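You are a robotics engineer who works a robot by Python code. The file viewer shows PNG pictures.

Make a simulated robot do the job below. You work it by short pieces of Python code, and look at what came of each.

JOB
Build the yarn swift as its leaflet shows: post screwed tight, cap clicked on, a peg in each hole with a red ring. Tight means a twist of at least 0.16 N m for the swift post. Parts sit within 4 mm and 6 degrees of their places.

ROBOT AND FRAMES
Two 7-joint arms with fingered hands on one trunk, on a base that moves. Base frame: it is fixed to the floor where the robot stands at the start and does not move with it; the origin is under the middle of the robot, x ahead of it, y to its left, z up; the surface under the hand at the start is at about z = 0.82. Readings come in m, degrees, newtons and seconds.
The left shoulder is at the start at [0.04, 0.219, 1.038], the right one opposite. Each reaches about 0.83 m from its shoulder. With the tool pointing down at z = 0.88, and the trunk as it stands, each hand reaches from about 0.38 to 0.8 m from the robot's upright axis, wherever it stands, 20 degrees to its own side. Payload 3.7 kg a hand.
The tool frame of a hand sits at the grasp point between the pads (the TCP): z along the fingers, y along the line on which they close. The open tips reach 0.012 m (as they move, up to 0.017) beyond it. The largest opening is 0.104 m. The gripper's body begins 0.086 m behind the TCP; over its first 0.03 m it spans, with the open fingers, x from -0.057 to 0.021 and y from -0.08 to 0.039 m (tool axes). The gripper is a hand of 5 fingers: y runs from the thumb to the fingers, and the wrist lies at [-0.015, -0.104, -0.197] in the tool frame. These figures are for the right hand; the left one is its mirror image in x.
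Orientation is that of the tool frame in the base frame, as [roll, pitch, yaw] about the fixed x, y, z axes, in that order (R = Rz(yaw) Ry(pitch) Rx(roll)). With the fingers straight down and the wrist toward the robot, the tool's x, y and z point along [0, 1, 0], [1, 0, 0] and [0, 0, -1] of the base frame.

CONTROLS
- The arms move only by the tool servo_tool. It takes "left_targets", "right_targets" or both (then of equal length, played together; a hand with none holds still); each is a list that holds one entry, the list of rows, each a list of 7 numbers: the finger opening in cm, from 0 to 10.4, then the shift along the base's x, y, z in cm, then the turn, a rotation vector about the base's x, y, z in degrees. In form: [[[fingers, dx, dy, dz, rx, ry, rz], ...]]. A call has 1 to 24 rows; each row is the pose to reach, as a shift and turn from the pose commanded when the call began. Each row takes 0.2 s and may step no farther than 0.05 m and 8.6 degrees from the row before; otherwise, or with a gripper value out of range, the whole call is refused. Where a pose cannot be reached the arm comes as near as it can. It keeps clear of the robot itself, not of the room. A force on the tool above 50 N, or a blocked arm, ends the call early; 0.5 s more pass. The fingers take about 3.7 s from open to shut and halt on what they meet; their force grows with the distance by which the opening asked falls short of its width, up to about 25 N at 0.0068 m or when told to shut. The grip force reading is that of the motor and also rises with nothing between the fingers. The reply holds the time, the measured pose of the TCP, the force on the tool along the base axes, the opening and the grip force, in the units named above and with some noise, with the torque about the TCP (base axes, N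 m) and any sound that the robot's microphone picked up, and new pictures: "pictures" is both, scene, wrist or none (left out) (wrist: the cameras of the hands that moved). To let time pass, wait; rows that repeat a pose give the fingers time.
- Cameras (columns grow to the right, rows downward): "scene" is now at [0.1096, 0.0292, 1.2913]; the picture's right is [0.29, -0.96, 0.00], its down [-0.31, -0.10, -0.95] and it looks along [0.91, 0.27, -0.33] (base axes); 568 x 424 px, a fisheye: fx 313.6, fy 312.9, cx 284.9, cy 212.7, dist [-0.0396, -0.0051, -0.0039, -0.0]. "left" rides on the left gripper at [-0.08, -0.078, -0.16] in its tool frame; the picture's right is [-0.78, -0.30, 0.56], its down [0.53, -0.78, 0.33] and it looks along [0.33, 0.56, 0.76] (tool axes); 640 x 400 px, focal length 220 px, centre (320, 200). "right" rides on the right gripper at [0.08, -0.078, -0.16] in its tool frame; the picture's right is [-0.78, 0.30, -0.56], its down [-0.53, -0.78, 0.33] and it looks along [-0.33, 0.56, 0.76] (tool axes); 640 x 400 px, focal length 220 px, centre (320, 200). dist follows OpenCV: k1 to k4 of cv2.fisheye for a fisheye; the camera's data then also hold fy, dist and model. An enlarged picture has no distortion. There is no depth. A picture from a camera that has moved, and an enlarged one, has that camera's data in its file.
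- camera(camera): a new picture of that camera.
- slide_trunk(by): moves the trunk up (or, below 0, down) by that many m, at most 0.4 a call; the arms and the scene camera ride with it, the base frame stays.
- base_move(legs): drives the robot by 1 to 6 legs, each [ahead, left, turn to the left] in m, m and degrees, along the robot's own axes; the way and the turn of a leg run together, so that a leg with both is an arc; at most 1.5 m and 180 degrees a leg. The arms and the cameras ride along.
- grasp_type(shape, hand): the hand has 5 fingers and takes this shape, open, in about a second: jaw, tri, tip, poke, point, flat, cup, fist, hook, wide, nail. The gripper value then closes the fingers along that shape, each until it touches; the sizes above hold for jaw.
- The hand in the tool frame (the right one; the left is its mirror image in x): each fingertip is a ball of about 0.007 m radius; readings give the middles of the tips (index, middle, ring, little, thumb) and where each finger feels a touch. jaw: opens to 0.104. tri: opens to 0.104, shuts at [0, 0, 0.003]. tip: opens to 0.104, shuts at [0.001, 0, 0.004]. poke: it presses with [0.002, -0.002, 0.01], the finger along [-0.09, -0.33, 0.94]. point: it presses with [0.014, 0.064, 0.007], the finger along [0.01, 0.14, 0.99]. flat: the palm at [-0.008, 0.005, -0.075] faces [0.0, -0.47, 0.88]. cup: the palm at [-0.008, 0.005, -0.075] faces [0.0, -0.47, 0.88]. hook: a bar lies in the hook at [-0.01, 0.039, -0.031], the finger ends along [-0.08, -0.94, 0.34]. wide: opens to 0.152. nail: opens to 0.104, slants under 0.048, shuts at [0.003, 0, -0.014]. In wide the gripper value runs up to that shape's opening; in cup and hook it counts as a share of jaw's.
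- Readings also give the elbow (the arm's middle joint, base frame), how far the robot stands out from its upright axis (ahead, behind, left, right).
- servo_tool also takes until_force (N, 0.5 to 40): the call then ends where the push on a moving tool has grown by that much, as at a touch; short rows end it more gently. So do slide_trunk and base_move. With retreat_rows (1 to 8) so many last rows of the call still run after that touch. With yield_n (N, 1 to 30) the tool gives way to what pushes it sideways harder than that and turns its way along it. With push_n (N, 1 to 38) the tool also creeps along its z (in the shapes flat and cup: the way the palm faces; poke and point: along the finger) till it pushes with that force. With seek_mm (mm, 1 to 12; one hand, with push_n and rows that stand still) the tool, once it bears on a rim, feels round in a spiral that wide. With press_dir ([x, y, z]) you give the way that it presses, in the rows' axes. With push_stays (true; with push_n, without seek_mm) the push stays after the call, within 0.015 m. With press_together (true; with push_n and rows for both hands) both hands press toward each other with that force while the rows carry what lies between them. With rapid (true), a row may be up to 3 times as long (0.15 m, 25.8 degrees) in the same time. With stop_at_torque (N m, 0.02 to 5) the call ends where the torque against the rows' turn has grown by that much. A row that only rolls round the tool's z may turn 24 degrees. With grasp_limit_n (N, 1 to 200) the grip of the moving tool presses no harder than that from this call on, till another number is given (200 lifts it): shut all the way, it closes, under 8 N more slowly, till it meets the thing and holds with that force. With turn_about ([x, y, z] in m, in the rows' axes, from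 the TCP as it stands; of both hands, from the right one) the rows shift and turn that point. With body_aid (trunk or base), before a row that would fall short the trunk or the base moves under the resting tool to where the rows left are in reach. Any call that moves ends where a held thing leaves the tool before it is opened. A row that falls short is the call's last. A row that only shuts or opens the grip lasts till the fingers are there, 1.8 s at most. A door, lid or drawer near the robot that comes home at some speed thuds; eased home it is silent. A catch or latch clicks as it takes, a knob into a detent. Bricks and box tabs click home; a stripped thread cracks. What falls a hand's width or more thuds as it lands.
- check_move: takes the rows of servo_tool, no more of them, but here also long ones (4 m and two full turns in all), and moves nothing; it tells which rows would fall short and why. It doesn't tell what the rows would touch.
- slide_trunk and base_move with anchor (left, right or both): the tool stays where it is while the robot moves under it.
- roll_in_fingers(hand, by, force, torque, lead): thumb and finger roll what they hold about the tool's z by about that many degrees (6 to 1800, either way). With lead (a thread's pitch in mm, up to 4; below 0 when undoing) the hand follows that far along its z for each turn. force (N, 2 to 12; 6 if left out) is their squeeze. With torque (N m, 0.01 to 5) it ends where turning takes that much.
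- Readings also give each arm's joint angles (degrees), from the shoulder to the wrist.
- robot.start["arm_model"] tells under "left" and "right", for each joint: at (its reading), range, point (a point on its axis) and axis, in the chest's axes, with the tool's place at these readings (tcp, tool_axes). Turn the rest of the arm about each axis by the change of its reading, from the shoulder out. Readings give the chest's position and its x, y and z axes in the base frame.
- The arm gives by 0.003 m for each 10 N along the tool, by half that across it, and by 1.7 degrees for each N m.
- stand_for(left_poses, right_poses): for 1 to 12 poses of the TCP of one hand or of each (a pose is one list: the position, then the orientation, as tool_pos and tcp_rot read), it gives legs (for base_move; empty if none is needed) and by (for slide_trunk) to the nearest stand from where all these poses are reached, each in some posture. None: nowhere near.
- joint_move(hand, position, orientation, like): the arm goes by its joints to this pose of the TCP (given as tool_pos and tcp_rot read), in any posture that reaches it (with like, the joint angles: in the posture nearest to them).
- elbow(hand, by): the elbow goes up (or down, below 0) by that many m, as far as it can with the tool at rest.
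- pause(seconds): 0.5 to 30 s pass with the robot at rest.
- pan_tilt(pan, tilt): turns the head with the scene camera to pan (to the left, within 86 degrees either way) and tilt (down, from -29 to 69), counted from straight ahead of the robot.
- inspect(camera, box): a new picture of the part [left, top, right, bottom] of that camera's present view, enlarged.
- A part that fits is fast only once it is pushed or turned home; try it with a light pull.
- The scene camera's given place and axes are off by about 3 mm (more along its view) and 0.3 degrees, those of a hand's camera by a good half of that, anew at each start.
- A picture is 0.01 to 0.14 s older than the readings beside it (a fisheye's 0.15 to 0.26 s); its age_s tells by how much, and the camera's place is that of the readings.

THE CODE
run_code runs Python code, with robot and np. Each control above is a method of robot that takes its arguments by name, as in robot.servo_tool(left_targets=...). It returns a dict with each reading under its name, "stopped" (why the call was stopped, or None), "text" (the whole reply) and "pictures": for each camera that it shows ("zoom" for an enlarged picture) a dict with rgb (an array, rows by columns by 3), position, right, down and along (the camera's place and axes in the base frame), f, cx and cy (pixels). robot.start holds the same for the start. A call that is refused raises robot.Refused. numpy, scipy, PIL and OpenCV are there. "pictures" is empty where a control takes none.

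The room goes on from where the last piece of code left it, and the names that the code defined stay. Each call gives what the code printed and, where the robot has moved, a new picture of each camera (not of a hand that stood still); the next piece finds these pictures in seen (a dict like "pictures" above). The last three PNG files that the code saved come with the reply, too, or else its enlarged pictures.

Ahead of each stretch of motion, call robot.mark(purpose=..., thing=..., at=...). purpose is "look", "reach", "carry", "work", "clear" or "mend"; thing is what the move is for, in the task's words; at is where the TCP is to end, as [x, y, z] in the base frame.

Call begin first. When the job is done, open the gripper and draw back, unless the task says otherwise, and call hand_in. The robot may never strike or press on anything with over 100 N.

Request:
begin()

```text
The code runs in /workdir/runs/start0.
time_s: 0.0
left_tool_pos: [0.3014, 0.3768, 1.1148]
left_tcp_rot: [-179.9, 0.1, 90.0]
left_force: [-0.2, -0.5, -0.9]
left_torque: [0.02, 0.02, 0.03]
left_grip_width: 0.1036
left_gripper_force: 0.0
left_shape: jaw
left_fingertips: [[-0.0062, 0.0574, 0.0035], [0.011, 0.0588, 0.0038], [0.0281, 0.0596, 0.0001], [0.0428, 0.0562, -0.0188], [-0.0001, -0.0592, 0.0016]]
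left_joint angles: [36.4, 115.5, 8.5, 115.6, 116.2, -85.7, 26.6]
left_elbow: [-0.0279, 0.5057, 1.1604]
right_tool_pos: [0.4238, 0.0334, 1.0997]
right_tcp_rot: [-180.0, 0.2, 90.0]
right_force: [-0.4, -0.4, -0.9]
right_torque: [0.01, -0.01, 0.01]
right_grip_width: 0.1038
right_gripper_force: 0.1
right_shape: jaw
right_fingertips: [[0.0063, 0.0586, 0.0027], [-0.011, 0.059, 0.0042], [-0.0277, 0.0592, 0.0001], [-0.0434, 0.0576, -0.0191], [-0.0002, -0.0585, 0.0018]]
right_joint angles: [121.1, 11.2, -75.6, 93.3, -95.2, 103.4, -99.3]
right_elbow: [0.3086, -0.263, 1.2057]
trunk travel left (down, up): [-0.275, 0.197]
robot x, y, heading: [-0.0013, 0.0004, -0.1]
stands out: [0.5, 0.41, 0.583, 0.322]
chest position: [0.0009, 0.002, 1.0362]
chest axes: [[1.0, 0.0, -0.0002], [0.0, 1.0, -0.0019], [0.0002, 0.0019, 1.0]]
head pan, tilt: [16.7, 19.0]
at 0 s; pictures: scene, right, left
```

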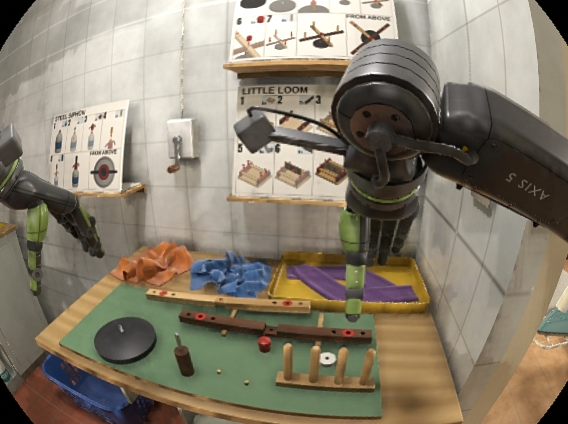

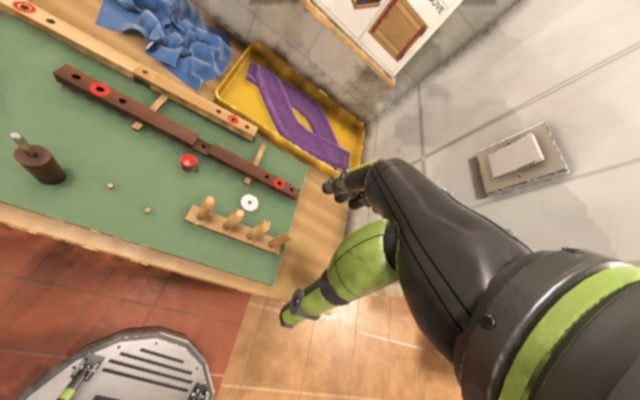

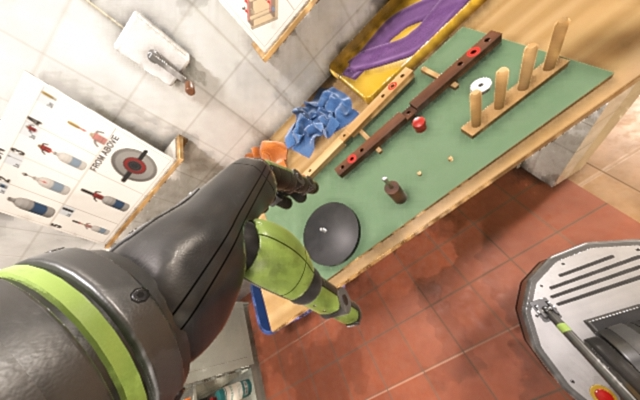

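```python
from PIL import Image
import json
print(robot.start.keys())
for k,v in robot.start['pictures'].items():
    print(k,{a:b for a,b in v.items() if a!='rgb'})
print(robot.start['arm_model'])
def save(p,name,scale=1):
    im=Image.fromarray(p['rgb'] if isinstance(p,dict) else p)
    if scale!=1: im=im.resize((int(im.width*scale),int(im.height*scale)),Image.LANCZOS)
    im.save(name)
r=robot.inspect(camera='scene',box=[220,0,410,80]); z1=r['pictures']['zoom']; save(z1,'z1.png'); print(r['text'])
print({a:b for a,b in z1.items() if a!='rgb'}, z1['rgb'].shape)
r=robot.inspect(camera='scene',box=[80,270,240,400]); z2=r['pictures']['zoom']; save(z2,'z2.png')
r=robot.inspect(camera='scene',box=[230,280,390,400]); z3=r['pictures']['zoom']; save(z3,'z3.png')
```

```text
dict_keys(['stopped', 'text', 'time_s', 'left_tool_pos', 'left_tcp_rot', 'left_force', 'left_torque', 'left_grip_width', 'left_gripper_force', 'left_shape', 'left_fingertips', 'left_joint angles', 'left_elbow', 'right_tool_pos', 'right_tcp_rot', 'right_force', 'right_torque', 'right_grip_width', 'right_gripper_force', 'right_shape', 'right_fingertips', 'right_joint angles', 'right_elbow', 'trunk travel left (down, up)', 'robot x, y, heading', 'stands out', 'chest position', 'chest axes', 'head pan, tilt', 'pictures', 'arm_model'])
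scene {'position': array([0.1096, 0.0292, 1.2913]), 'right': array([ 0.2877, -0.9577,  0.0017]), 'down': array([-0.3117, -0.0953, -0.9454]), 'along': array([ 0.9056,  0.2715, -0.326 ]), 'f': 313.6, 'cx': 284.9, 'cy': 212.7, 'fy': 312.9, 'dist': array([-0.0396, -0.0051, -0.0039, -0.    ]), 'model': 'fisheye', 'age_s': 0.206}
right {'position': array([0.3464, 0.1132, 1.2586]), 'right': array([ 0.2953, -0.7762,  0.5571]), 'down': array([-0.7771, -0.5343, -0.3326]), 'along': array([ 0.5558, -0.3347, -0.7609]), 'f': 219.8, 'cx': 320.0, 'cy': 200.0, 'age_s': 0.101}
left {'position': array([0.2236, 0.2982, 1.2752]), 'right': array([-0.2954, -0.7773, -0.5555]), 'down': array([-0.7765,  0.5341, -0.3345]), 'along': array([ 0.5566,  0.3325, -0.7613]), 'f': 219.8, 'cx': 320.0, 'cy': 200.0, 'age_s': 0.085}
{'left': {'at': [36.35, 115.46, 8.54, 115.55, 116.18, -85.74, 26.6], 'range': [[-66.0, 170.0], [-23.0, 147.0], [-147.0, 147.0], [2.0, 144.0], [-164.0, 164.0], [-115.0, 115.0], [-172.0, 172.0]], 'point': [[0.0398, 0.1487, 0.0009], [0.0398, 0.2172, 0.001], [0.0155, 0.3031, 0.0341], [-0.0268, 0.5021, 0.1252], [0.0457, 0.4758, 0.1821], [0.1964, 0.3867, 0.2769], [0.2295, 0.3868, 0.233]], 'axis': [[0.0, -1.0, -0.0019], [0.8052, -0.0011, 0.593], [0.2549, -0.9022, -0.3478], [0.649, 0.4263, -0.6302], [-0.7567, 0.4479, -0.4762], [-0.3574, -0.8933, -0.2723], [-0.6021, -0.0025, 0.7984]], 'slides': [False, False, False, False, False, False, False], 'tcp': [0.3009, 0.3723, 0.0797], 'tool_axes': [[0.0, 1.0, 0.0031], [1.0, 0.0, 0.0004], [0.0004, 0.0031, -1.0]]}, 'right': {'at': [121.09, 11.22, -75.62, 93.25, -95.19, 103.43, -99.28], 'range': [[-66.0, 170.0], [-23.0, 147.0], [-147.0, 147.0], [2.0, 144.0], [-164.0, 164.0], [-115.0, 115.0], [-172.0, 172.0]], 'point': [[0.0398, -0.1526, 0.0003], [0.0398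, -0.2211, 0.0002], [0.1197, -0.2397, 0.0484], [0.3068, -0.2641, 0.167], [0.3223, -0.1771, 0.204], [0.3194, 0.0139, 0.2602], [0.3525, 0.014, 0.2163]], 'axis': [[0.0, -1.0, -0.0019], [0.5166, 0.0016, -0.8562], [0.8399, -0.1955, 0.5063], [-0.5418, -0.245, 0.804], [-0.0146, 0.9592, 0.2825], [-0.788, 0.1629, -0.5938], [0.6021, 0.0021, -0.7984]], 'slides': [False, False, False, False, False, False, False], 'tcp': [0.4239, 0.0294, 0.063], 'tool_axes': [[0.0001, 1.0, 0.0027], [1.0, -0.0001, 0.0003], [0.0003, 0.0027, -1.0]]}}
2.28 times; it has an f, cx and cy of its own
{'position': array([0.1096, 0.0292, 1.2913]), 'right': array([ 0.2877, -0.9577,  0.0017]), 'down': array([-0.3117, -0.0953, -0.9454]), 'along': array([ 0.9056,  0.2715, -0.326 ]), 'f': 716.3, 'cx': 185.4, 'cy': 773.2, 'age_s': 0.206} (568, 568, 3)
at 0 s; pictures: z1.png, z2.png, z3.png
```

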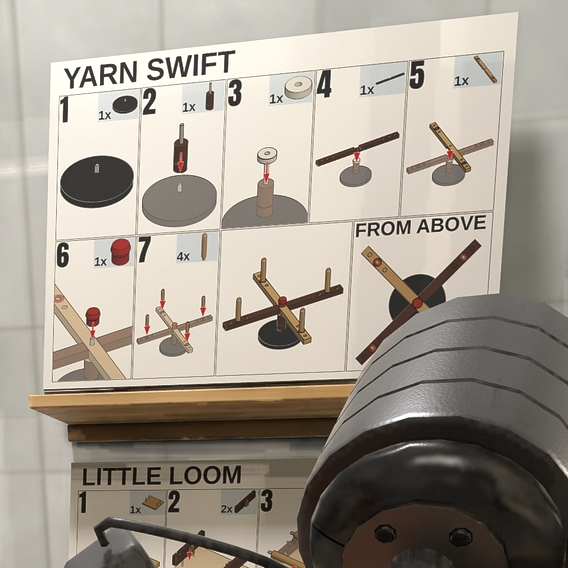

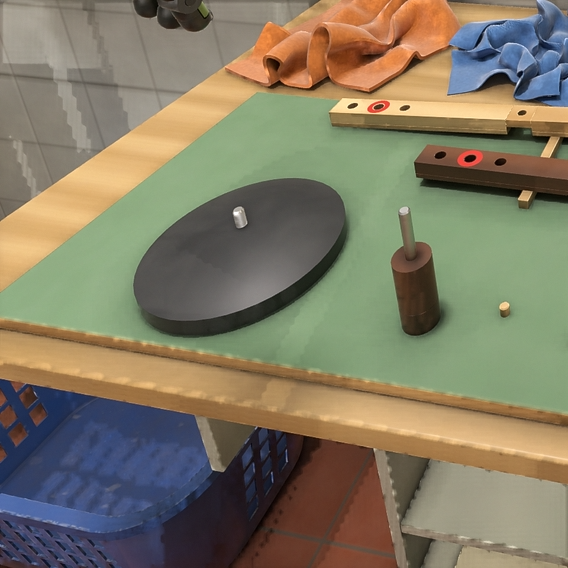

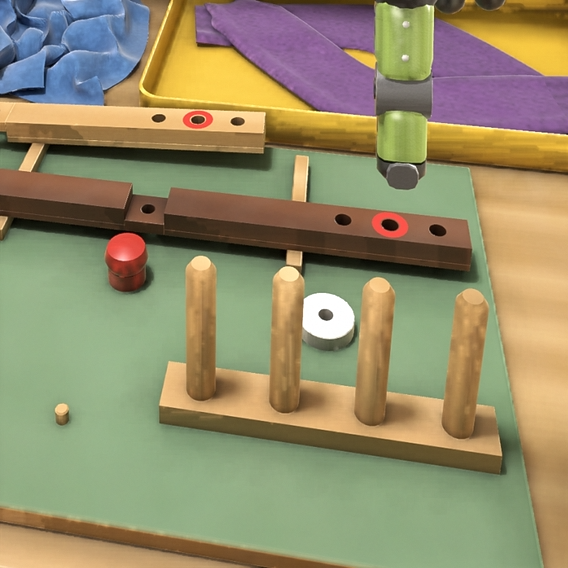

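```python
for i,b in enumerate([[228,0,300,30],[290,0,370,30],[228,10,310,65]]):
    try:
        r=robot.inspect(camera='scene',box=b); print(r['text']); save(r['pictures']['zoom'],f'z{i}.png',1.6)
    except Exception as e: print(e)
```

```text
6.35 times; it has an f, cx and cy of its own
5.54 times; it has an f, cx and cy of its own
5.71 times; it has an f, cx and cy of its own
at 0 s; pictures: z0.png, z1.png, z2.png
```

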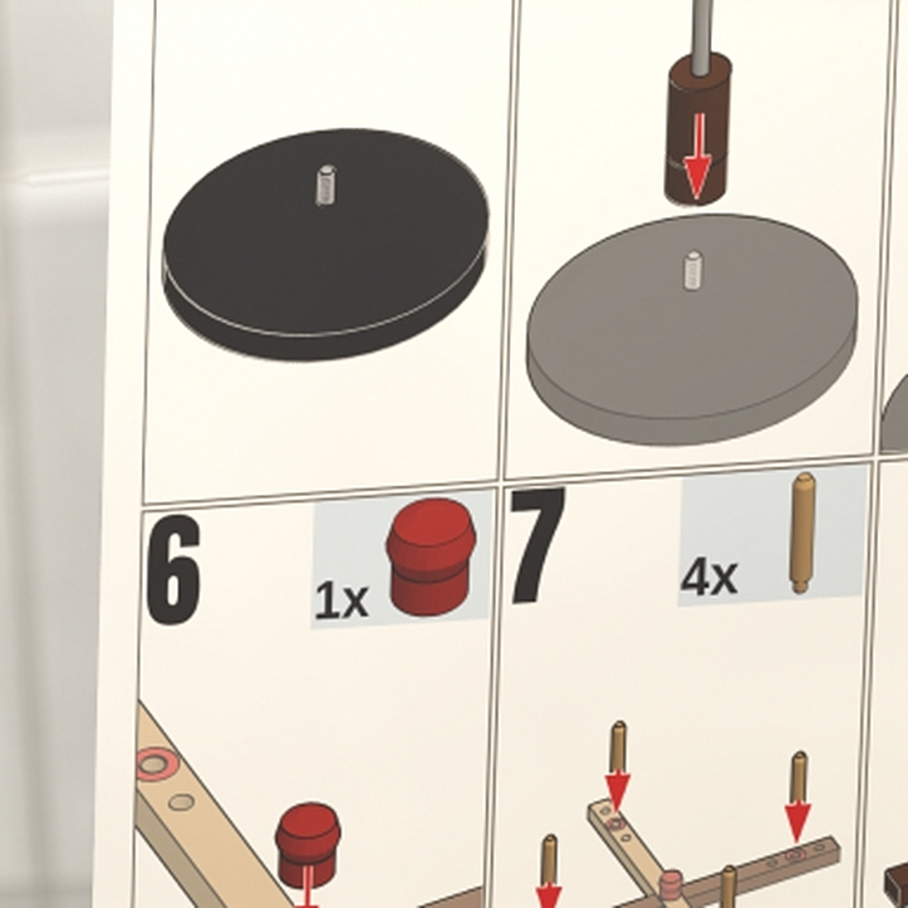

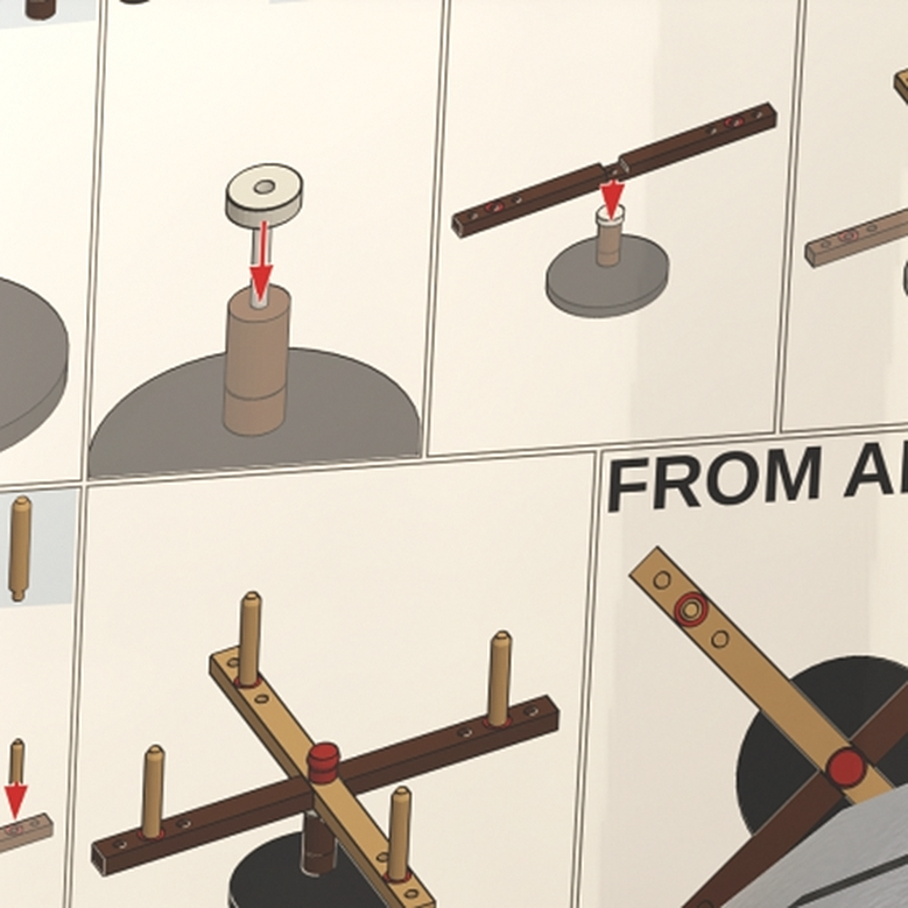

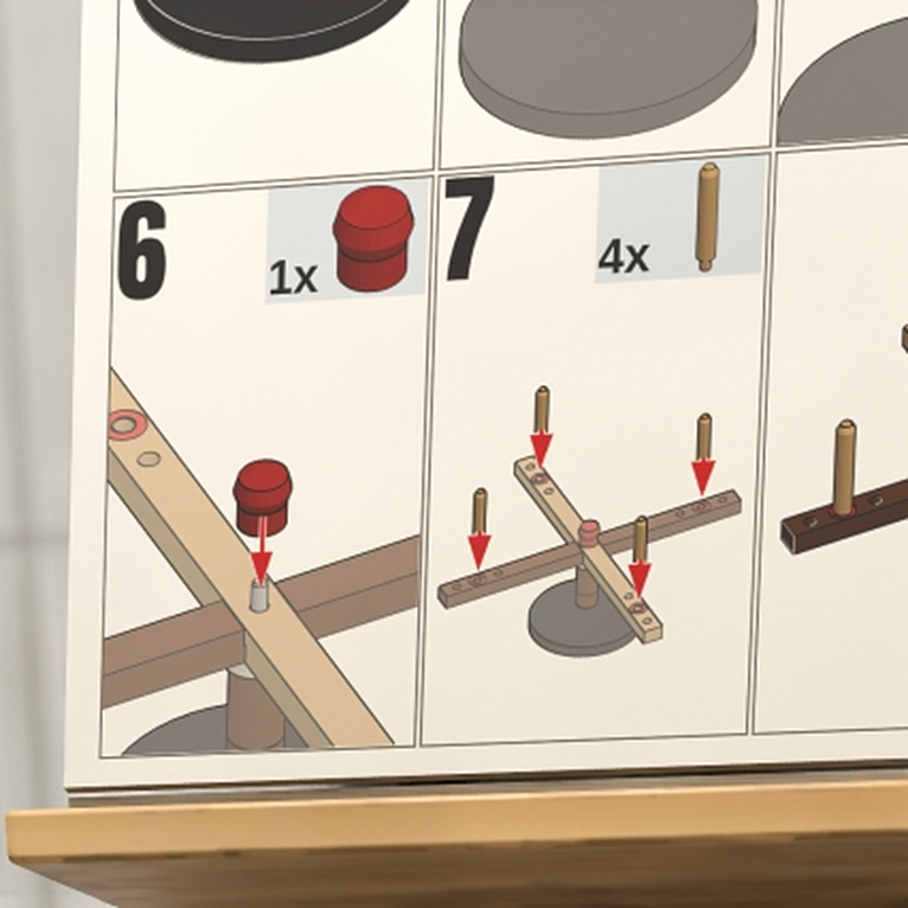

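```python
Z={}
def zoom(name,cam,box,scale=1.6):
    r=robot.inspect(camera=cam,box=box); p=r['pictures']['zoom']; Z[name]=p; save(p,name+'.png',scale); p['scale']=scale
    print(name,r['text'][:12],p['rgb'].shape); return p
zoom('a','scene',[88,300,162,374])
zoom('b','scene',[150,320,220,390])
zoom('c','scene',[185,270,255,340])
```

```text
a 4.21 times;  (568, 568, 3)
b 5.25 times;  (568, 568, 3)
c 6.76 times;  (568, 568, 3)
at 0 s; pictures: a.png, b.png, c.png
```

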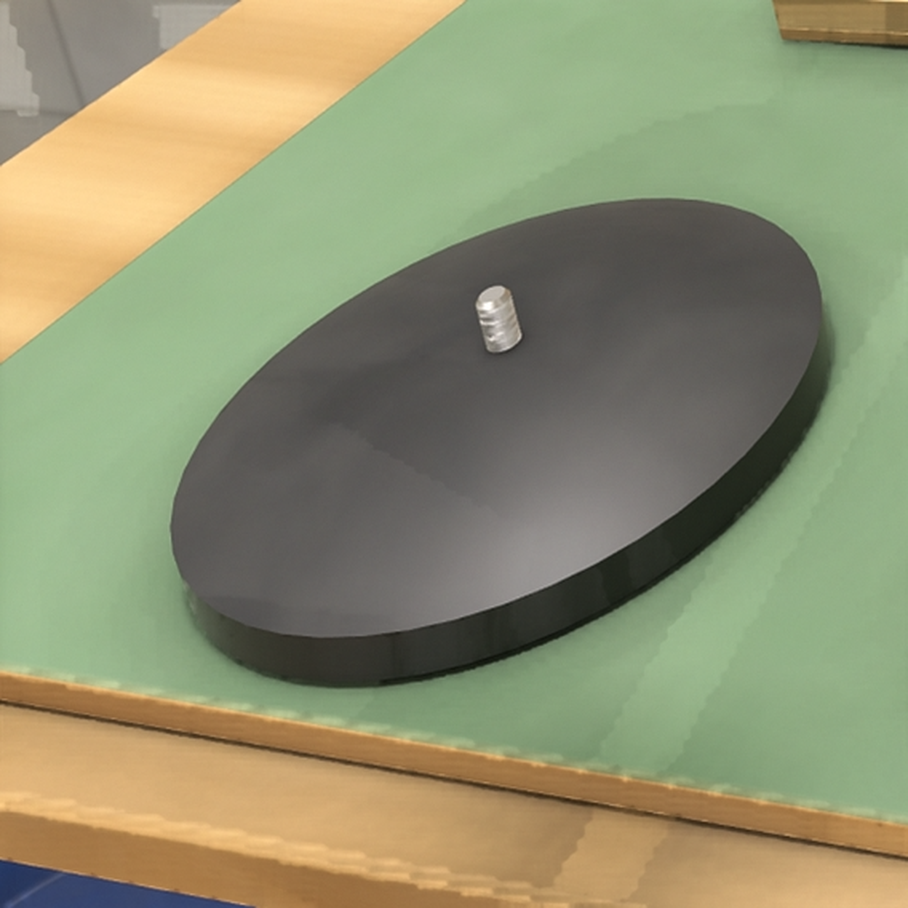

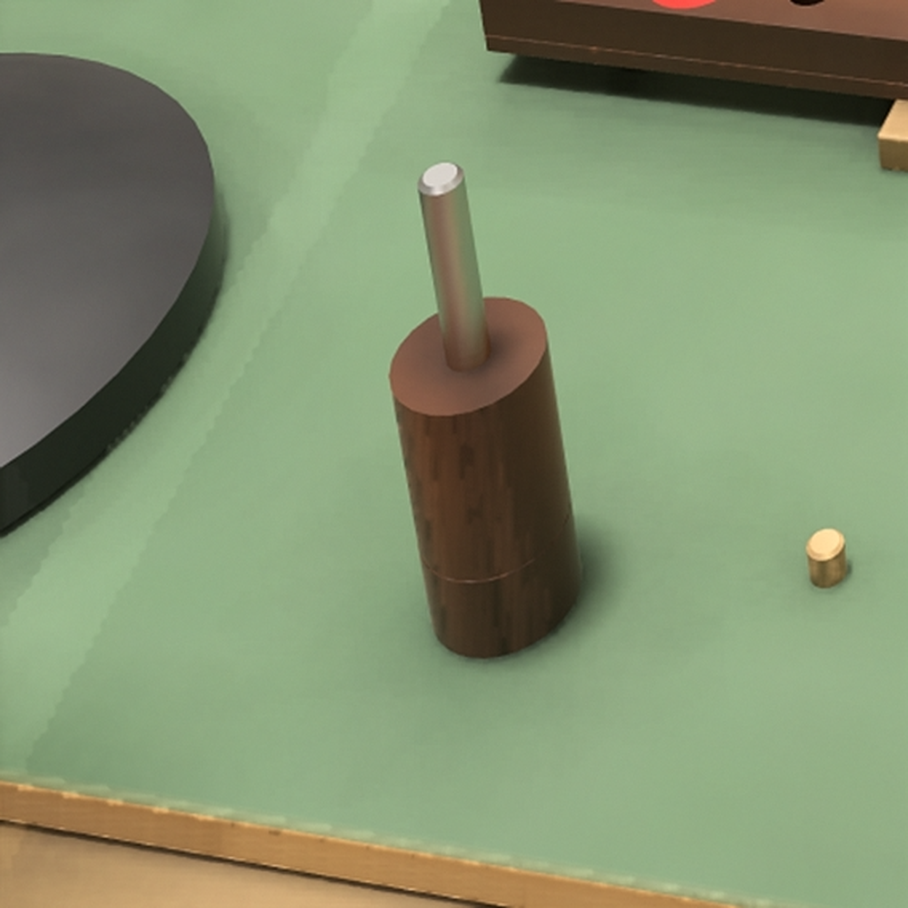

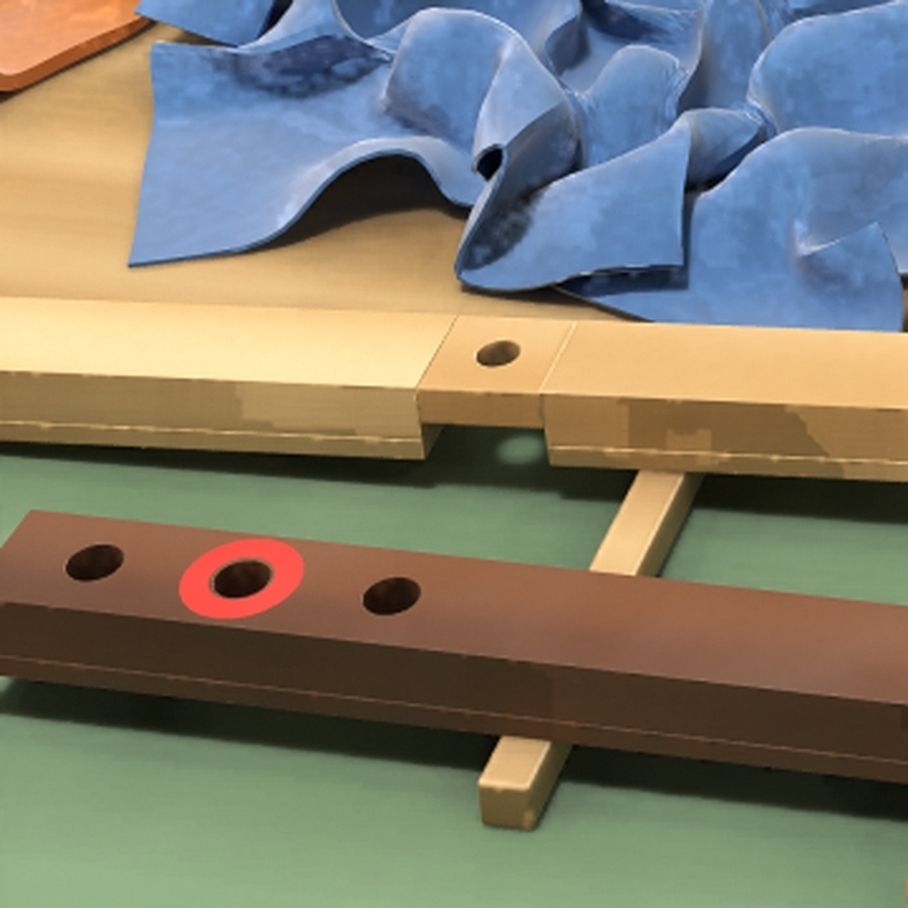

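```python
zoom('d','scene',[135,265,205,335])
zoom('e','scene',[240,295,310,365])
zoom('f','scene',[300,315,380,395])
```

```text
d 6.08 times;  (568, 568, 3)
e 6.71 times;  (568, 568, 3)
f 5.01 times;  (568, 568, 3)
at 0 s; pictures: d.png, e.png, f.png
```

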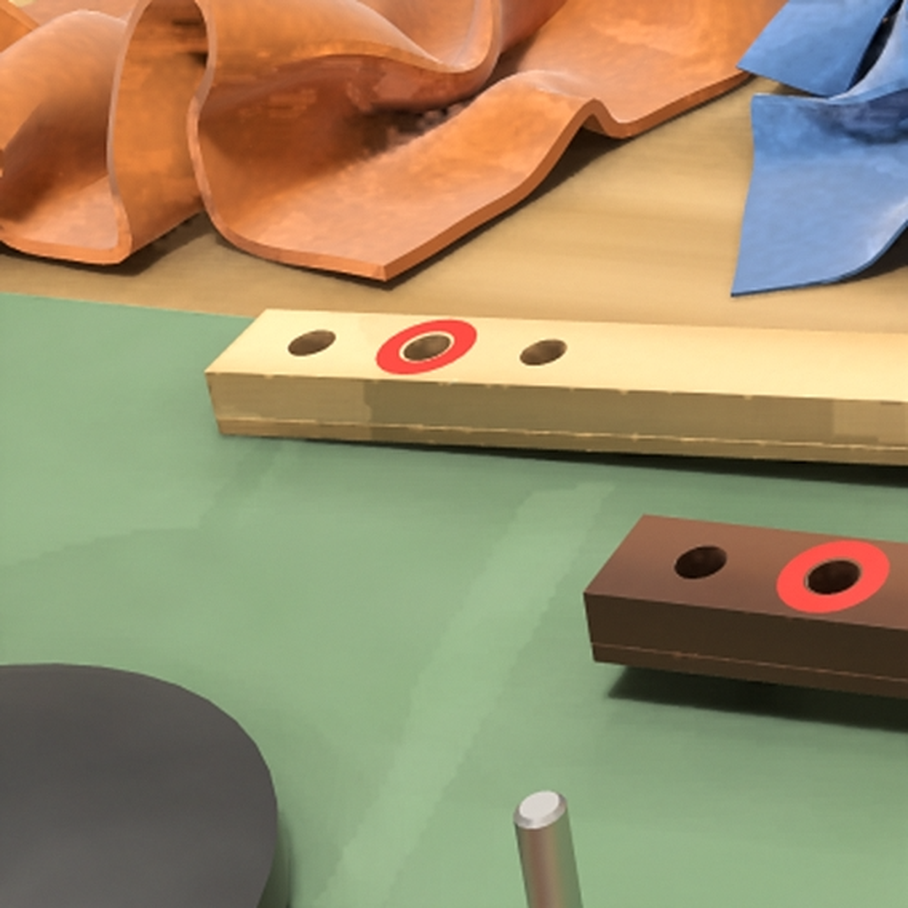

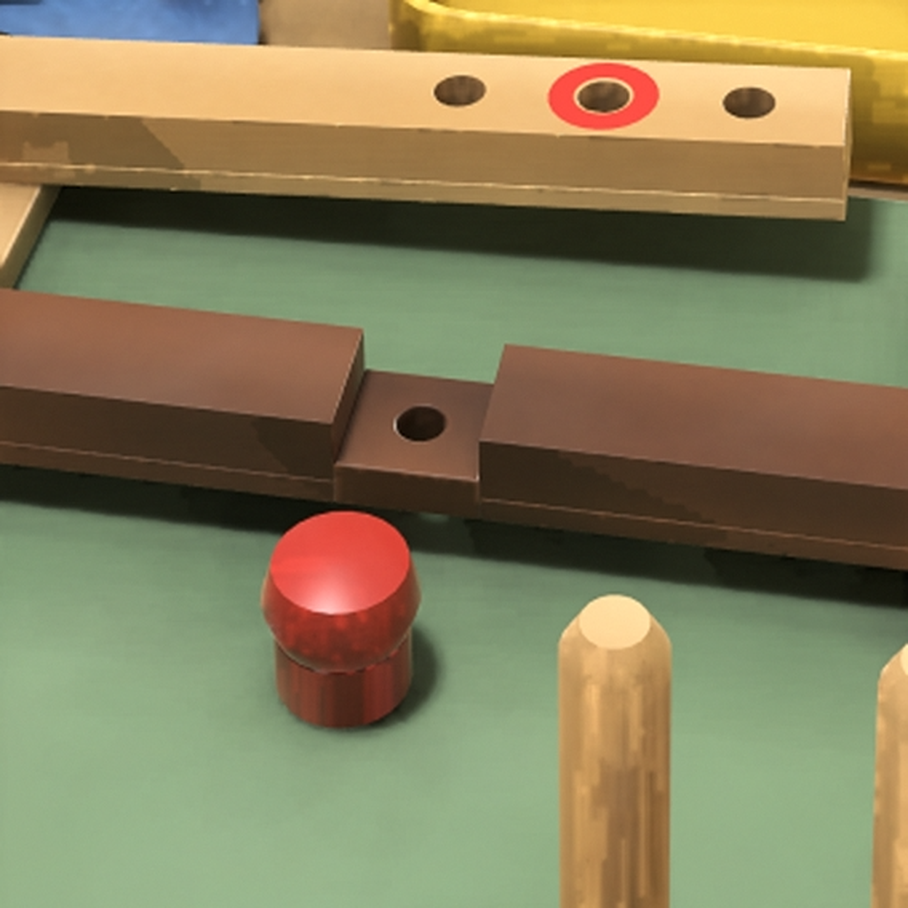

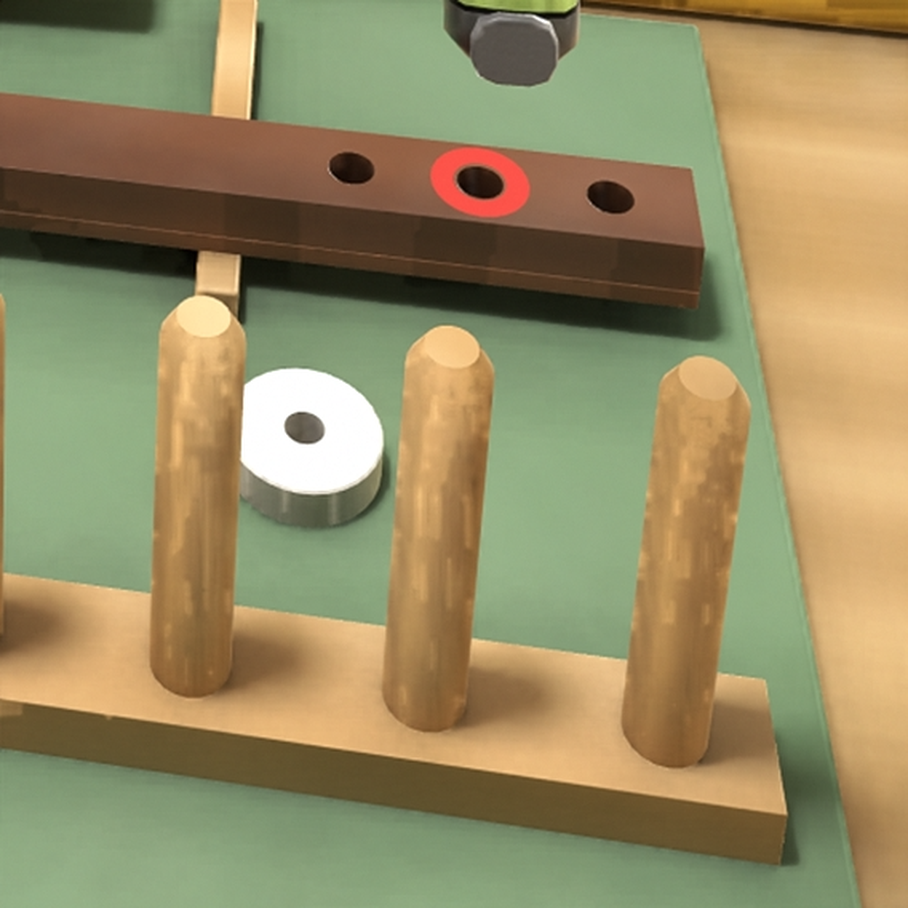

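```python
zoom('l1','left',[295,160,425,270])
zoom('l2','left',[380,20,580,150])
zoom('r1','right',[160,120,310,260])
```

```text
l1 3.64 times;  (400, 640, 3)
l2 3.08 times;  (400, 640, 3)
r1 2.86 times;  (400, 640, 3)
at 0 s; pictures: l1.png, l2.png, r1.png
```

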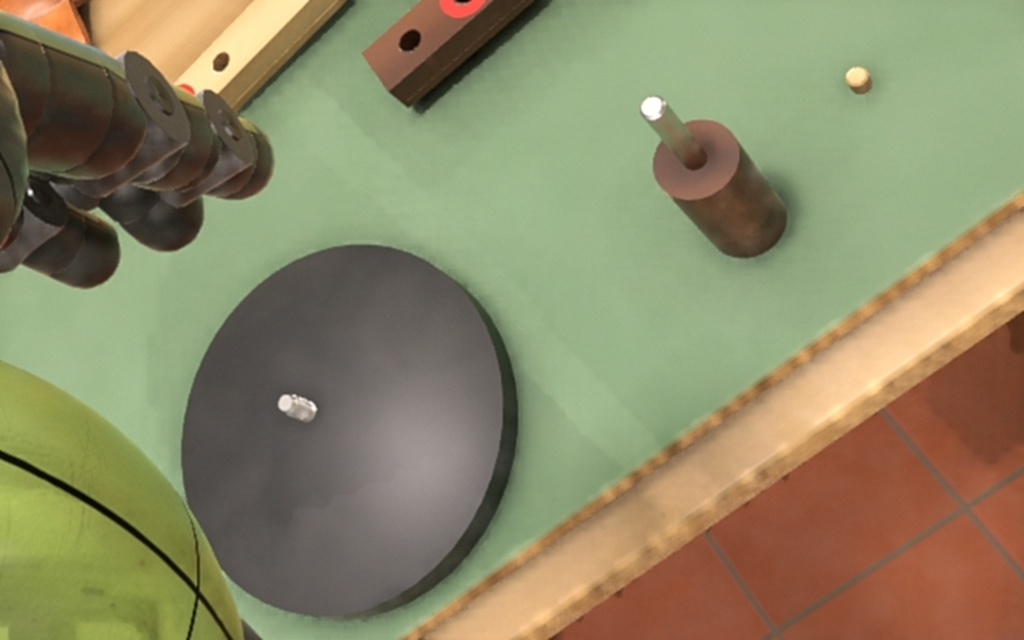

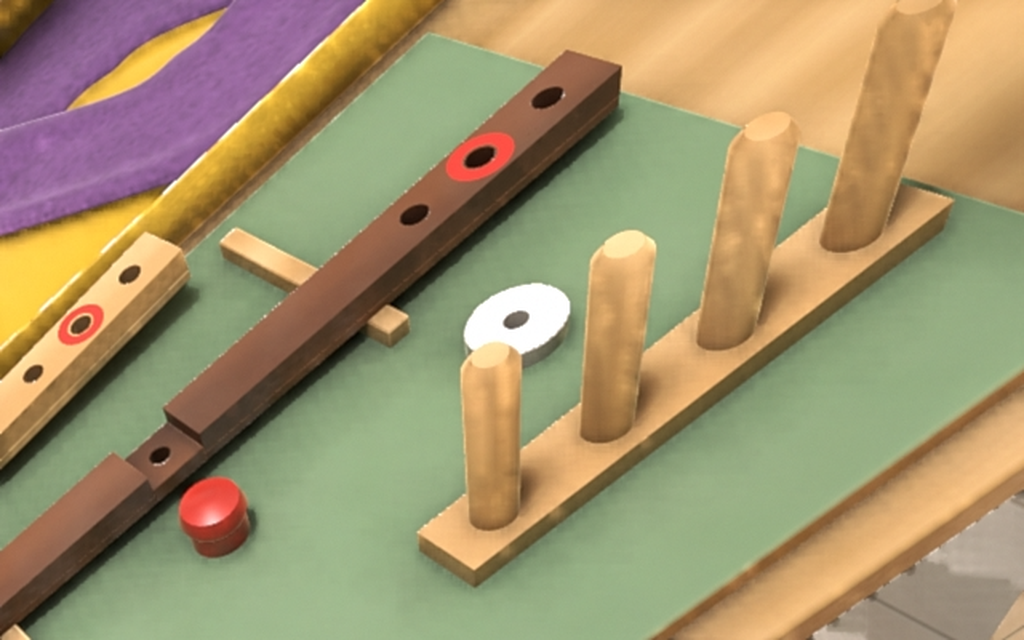

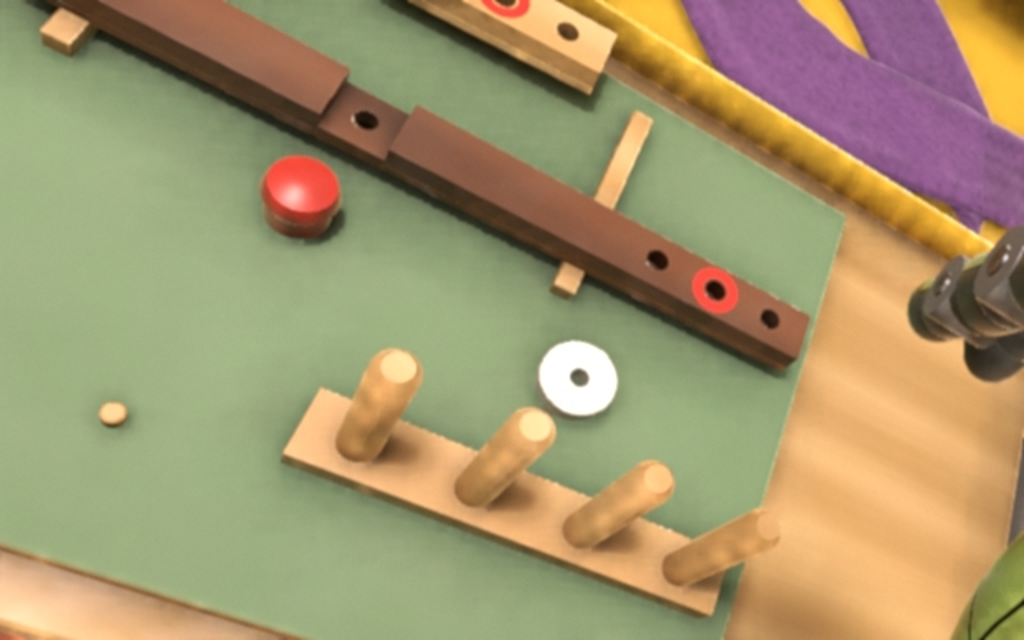

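```python
import cv2
from scipy.spatial.transform import Rotation as Rot
np.set_printoptions(precision=4,suppress=True,linewidth=160)
def ray(p,u,v):
    if isinstance(p,str): p=Z[p]
    s=p.get('scale',1); u=(u+0.5)/s-0.5; v=(v+0.5)/s-0.5
    if p.get('model')=='fisheye':
        K=np.array([[p['f'],0,p['cx']],[0,p['fy'],p['cy']],[0,0,1]])
        x,y=cv2.fisheye.undistortPoints(np.array([[[u,v]]],float),K,np.array(p['dist'],float))[0,0]
    else:
        x=(u-p['cx'])/p['f']; y=(v-p['cy'])/p.get('fy',p['f'])
    d=x*np.array(p['right'])+y*np.array(p['down'])+np.array(p['along'])
    return np.array(p['position']),d/np.linalg.norm(d)
def proj(p,X):
    if isinstance(p,str): p=Z[p]
    s=p.get('scale',1)
    d=np.array(X)-p['position']; x,y,z=d@p['right'],d@p['down'],d@p['along']
    if p.get('model')=='fisheye':
        K=np.array([[p['f'],0,p['cx']],[0,p['fy'],p['cy']],[0,0,1]])
        u,v=cv2.fisheye.distortPoints(np.array([[[x/z,y/z]]],float),K,np.array(p['dist'],float))[0,0]
    else:
        u=p['cx']+p['f']*x/z; v=p['cy']+p.get('fy',p['f'])*y/z
    return np.array([(u+0.5)*s-0.5,(v+0.5)*s-0.5])
def tri(*obs):
    A=np.zeros((3,3)); b=np.zeros(3); rs=[ray(*o) for o in obs]
    for o,d in rs:
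        M=np.eye(3)-np.outer(d,d); A+=M; b+=M@o
    X=np.linalg.solve(A,b)
    return X,np.array([np.linalg.norm(np.cross(X-o,d)) for o,d in rs])*1000
def onz(p,u,v,z):
    o,d=ray(p,u,v); return o+d*(z-o[2])/d[2]
pts={
'stud top':[('a',493,295),('l1',286,403)],
'axle top':[('b',441,176),('l1',653,107)],
'post top':[('b',468,356),('l1',696,159)],
'pin':[('b',826,542),('l1',857,77)],
'dark ctr':[('e',421,423),('l2',160,455),('r1',365,120)],
'dark ringR':[('f',480,182),('l2',480,156),('r1',715,290)],
'washer':[('f',304,427),('l2',516,320),('r1',579,377)],
'cap':[('e',341,562),('l2',212,502),('r1',301,183)],
'peg1':[('e',614,622),('l2',491,355),('r1',399,366)],
'peg2':[('f',204,316),('l2',625,244),('r1',535,425)],
'peg3':[('f',452,347),('l2',768,127),('r1',657,478)],
'peg4':[('f',707,378),('r1',766,526)],
'light holeRR':[('e',749,102),('l2',130,274),('r1',568,32)],
'dark holeLL':[('d',700,562),('l1',409,41)],
'light holeL3':[('d',543,352),('l1',221,62)],
}
for k,v in pts.items(): print(k,*tri(*v))
zoom('r2','right',[0,40,160,200])
zoom('r3','right',[0,0,170,110])
zoom('l3','left',[310,60,430,180])
```

```text
stud top [0.4417 0.4931 0.8814] [1.926 1.926]
axle top [0.4303 0.3187 0.9362] [1.3264 1.3264]
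post top [0.4305 0.3187 0.8941] [1.6546 1.6546]
pin [0.4541 0.2612 0.8405] [1.2129 1.2129]
dark ctr [0.5923 0.202  0.8526] [1.0352 1.7475 1.6886]
dark ringR [0.6123 0.043  0.8627] [0.3214 1.7057 1.6272]
washer [0.5466 0.0738 0.8438] [0.4636 1.4715 1.4254]
cap [0.5483 0.2015 0.8592] [0.8642 0.9701 0.9411]
peg1 [0.4754 0.1313 0.9315] [1.1108 0.9973 1.4524]
peg2 [0.4808 0.0865 0.932 ] [0.6416 1.1025 1.2133]
peg3 [0.4865 0.0419 0.9319] [0.2064 1.1028 1.1307]
peg4 [ 0.49   -0.0024  0.9338] [0.3279 0.3279]
light holeRR [0.6824 0.1618 0.8689] [0.9821 1.7291 2.186 ]
dark holeLL [0.5678 0.3918 0.8622] [1.6033 1.6033]
light holeL3 [0.6294 0.4778 0.8568] [1.711 1.711]
r2 2.50 times;  (400, 640, 3)
r3 3.64 times;  (400, 640, 3)
l3 3.33 times;  (400, 640, 3)
at 0 s; pictures: r2.png, r3.png, l3.png
```

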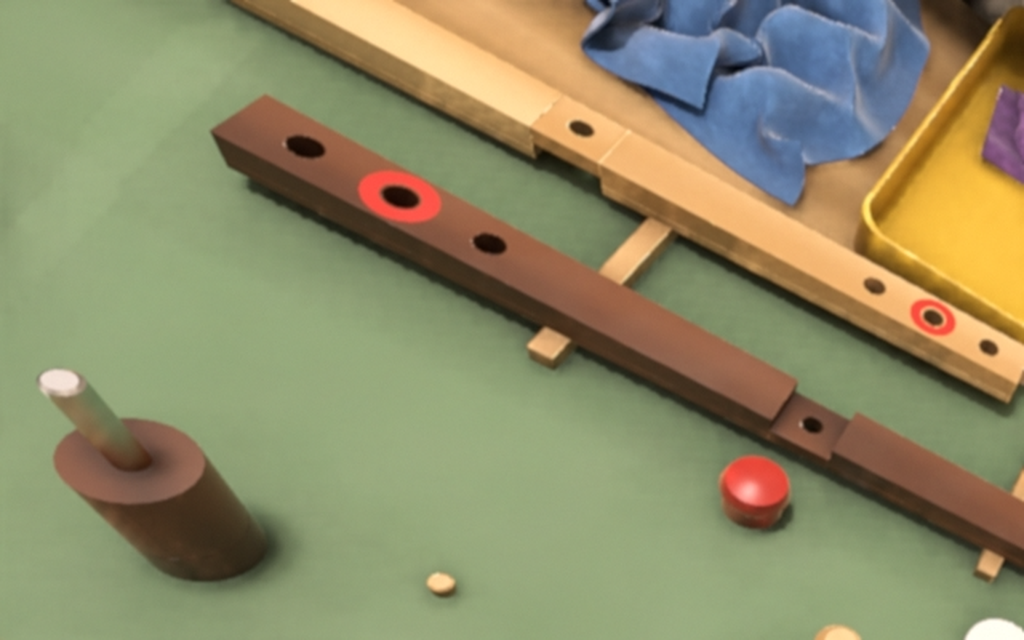

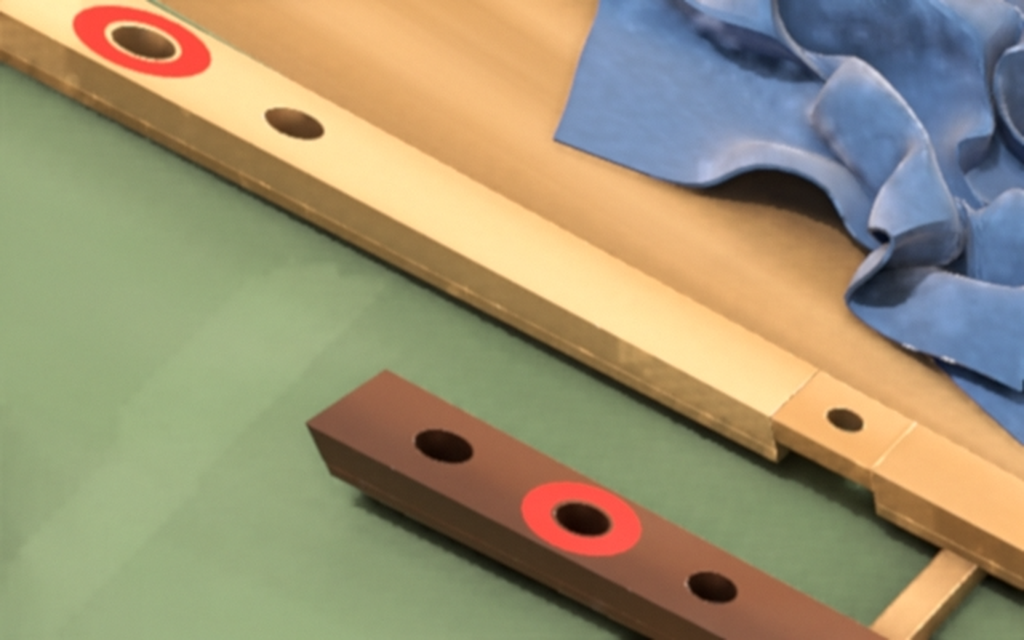

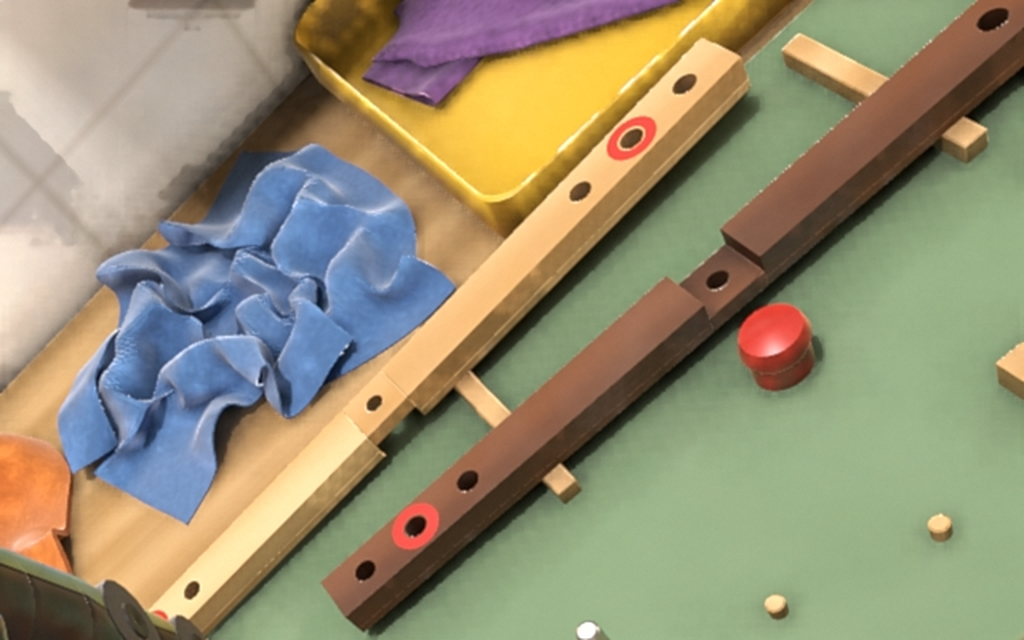

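```python
S0=robot.start['pictures']
for k in S0: Z['s0'+k]=S0[k]
print('table front edge',onz('s0scene',36,338,0.824),onz('s0scene',250,409,0.824),onz('s0left',400,259,0.824),onz('s0left',600,105,0.824))
print('mat corners',onz('s0scene',58,343,0.834),onz('s0scene',381,416,0.834),onz('s0scene',122,285,0.834),onz('s0scene',374,314,0.834))
for z in (0.15,0.25,0.35):
    print('robot base front',z,onz('s0left',520,290,z),onz('s0left',560,250,z),onz('s0left',630,242,z),onz('s0right',160,330,z),onz('s0right',205,365,z),onz('s0right',80,350,z))
print('basket',onz('s0scene',140,422,0.0),onz('s0scene',130,410,0.25),onz('s0scene',45,365,0.25),onz('s0left',268,333,0.25))
print('left cabinet',onz('s0scene',20,392,0.0),onz('s0scene',45,352,0.0),onz('s0left',255,335,0),onz('s0left',258,398,0))
print('table side',onz('s0left',570,185,0),onz('s0left',522,168,0))
def fitcircle(P):
    P=np.array(P)[:,:2]; A=np.c_[2*P,np.ones(len(P))]; s=np.linalg.lstsq(A,(P**2).sum(1),rcond=None)[0]
    r=np.sqrt(s[2]+s[0]**2+s[1]**2); return s[:2],r,np.std(np.linalg.norm(P-s[:2],axis=1))
print('disc',fitcircle([onz('a',u,v,0.85) for u,v in [(171,525),(330,637),(600,562),(822,305),(660,198),(400,270),(240,390)]]))
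print('disc',fitcircle([onz('l1',u,v,0.85) for u,v in [(182,440),(360,245),(503,405),(335,615),(235,305),(455,555)]]))
print('post',fitcircle([onz('b',u,v,0.894) for u,v in [(390,375),(440,415),(548,335),(500,298),(515,388),(415,333)]]))
print('washer',fitcircle([onz('f',u,v,0.844) for u,v in [(295,368),(383,440),(315,493),(355,388),(250,468)]]))
print('dark w',onz('e',362,329,0.862),onz('e',332,424,0.862),onz('e',505,345,0.862),onz('e',481,442,0.862))
print('dark ends',onz('d',644,515,0.862),onz('d',584,594,0.862),onz('f',692,169,0.862),onz('f',703,247,0.862))
print('ctr hole',np.linalg.norm(onz('e',396,423,0.852)-onz('e',446,423,0.852)),'peg hole',np.linalg.norm(onz('f',457,182,0.862)-onz('f',503,182,0.862)))
print('washer hole',np.linalg.norm(onz('f',284,427,0.844)-onz('f',325,427,0.844)))
print('peg dia',np.linalg.norm(onz('e',558,650,0.925)-onz('e',671,650,0.925)),'cap',np.linalg.norm(onz('e',261,598,0.853)-onz('e',420,598,0.853)),np.linalg.norm(onz('e',276,680,0.835)-onz('e',412,680,0.835)))
print('stud base',tri(('a',504,340),('l1',307,411)))
print('light ctr',tri(('c',498,353),('l3',374,403),('r3',845,420)))
print('light ringL',tri(('d',426,347),('r3',143,42)),'ringR',tri(('e',604,96),('l3',631,138),('r2',933,317)))
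print('dark ringL',tri(('c',242,578),('l3',415,526),('r3',582,518)))
print('axle',tri(('b',441,176),('l1',653,107),('r2',61,381)))
save(S0['scene'],'s.png',2); save(S0['left'],'l.png',2)
```

```text
table front edge [0.3066 0.7354 0.824 ] [0.397  0.1773 0.824 ] [0.3267 0.3809 0.824 ] [ 0.3994 -0.0045  0.824 ]
mat corners [0.3337 0.6465 0.834 ] [ 0.4264 -0.0442  0.834 ] [0.6267 0.6755 0.834 ] [ 0.7276 -0.0089  0.834 ]
robot base front 0.15 [0.1994 0.1731 0.15  ] [ 0.2683 -0.0094  0.15  ] [ 0.2177 -0.1646  0.15  ] [0.2498 0.0435 0.15  ] [ 0.1914 -0.1675  0.15  ] [0.1401 0.2161 0.15  ]
robot base front 0.25 [0.2016 0.1842 0.25  ] [0.2644 0.0179 0.25  ] [ 0.2182 -0.1235  0.25  ] [0.2585 0.0498 0.25  ] [ 0.2054 -0.1422  0.25  ] [0.1588 0.2068 0.25  ]
robot base front 0.35 [0.2037 0.1953 0.35  ] [0.2604 0.0453 0.35  ] [ 0.2188 -0.0824  0.35  ] [0.2672 0.0561 0.35  ] [ 0.2194 -0.1169  0.35  ] [0.1774 0.1976 0.35  ]
basket [0.5824 0.8844 0.    ] [0.5195 0.7917 0.25  ] [0.4483 1.3627 0.25  ] [0.4165 1.3324 0.25  ]
left cabinet [0.2266 1.6475 0.    ] [0.6118 1.7866 0.    ] [0.489  1.7131 0.    ] [0.1398 1.7521 0.    ]
table side [ 0.4782 -0.249   0.    ] [ 0.6387 -0.181   0.    ]
disc (array([0.4392, 0.4924]), np.float64(0.0748138662340231), np.float64(0.00013297520209310142))
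disc (array([0.4432, 0.4924]), np.float64(0.07539877484537508), np.float64(0.0009870824467165134))
post (array([0.4289, 0.3185]), np.float64(0.013776916265405151), np.float64(0.0002607963177228201))
washer (array([0.5457, 0.0738]), np.float64(0.01697918081377333), np.float64(4.381033880360131e-05))
dark w [0.6018 0.218  0.862 ] [0.5761 0.2144 0.862 ] [0.6054 0.1908 0.862 ] [0.5796 0.187  0.862 ]
dark ends [0.5758 0.4126 0.862 ] [0.5499 0.409  0.862 ] [ 0.6319 -0.0051  0.862 ] [ 0.6063 -0.0079  0.862 ]
ctr hole 0.009310816996831351 peg hole 0.010969405361785919
washer hole 0.009023089752949468
peg dia 0.016086793017118944 cap 0.027602001197209673 0.023846735393439695
stud base (array([0.4417, 0.493 , 0.8666]), array([2.1366, 2.1366]))
light ctr (array([0.6526, 0.3498, 0.8598]), array([1.799 , 1.7506, 2.1032]))
light ringL (array([0.6306, 0.5132, 0.8473]), array([1.7607, 1.7607])) ringR (array([0.6783, 0.1916, 0.8672]), array([1.0064, 1.704 , 1.9181]))
dark ringL (array([0.5729, 0.3616, 0.8607]), array([1.871 , 1.734 , 1.8173]))
axle (array([0.4314, 0.3185, 0.9342]), array([1.9782, 1.3392, 1.7257]))
at 0 s; pictures: s.png, l.png
```

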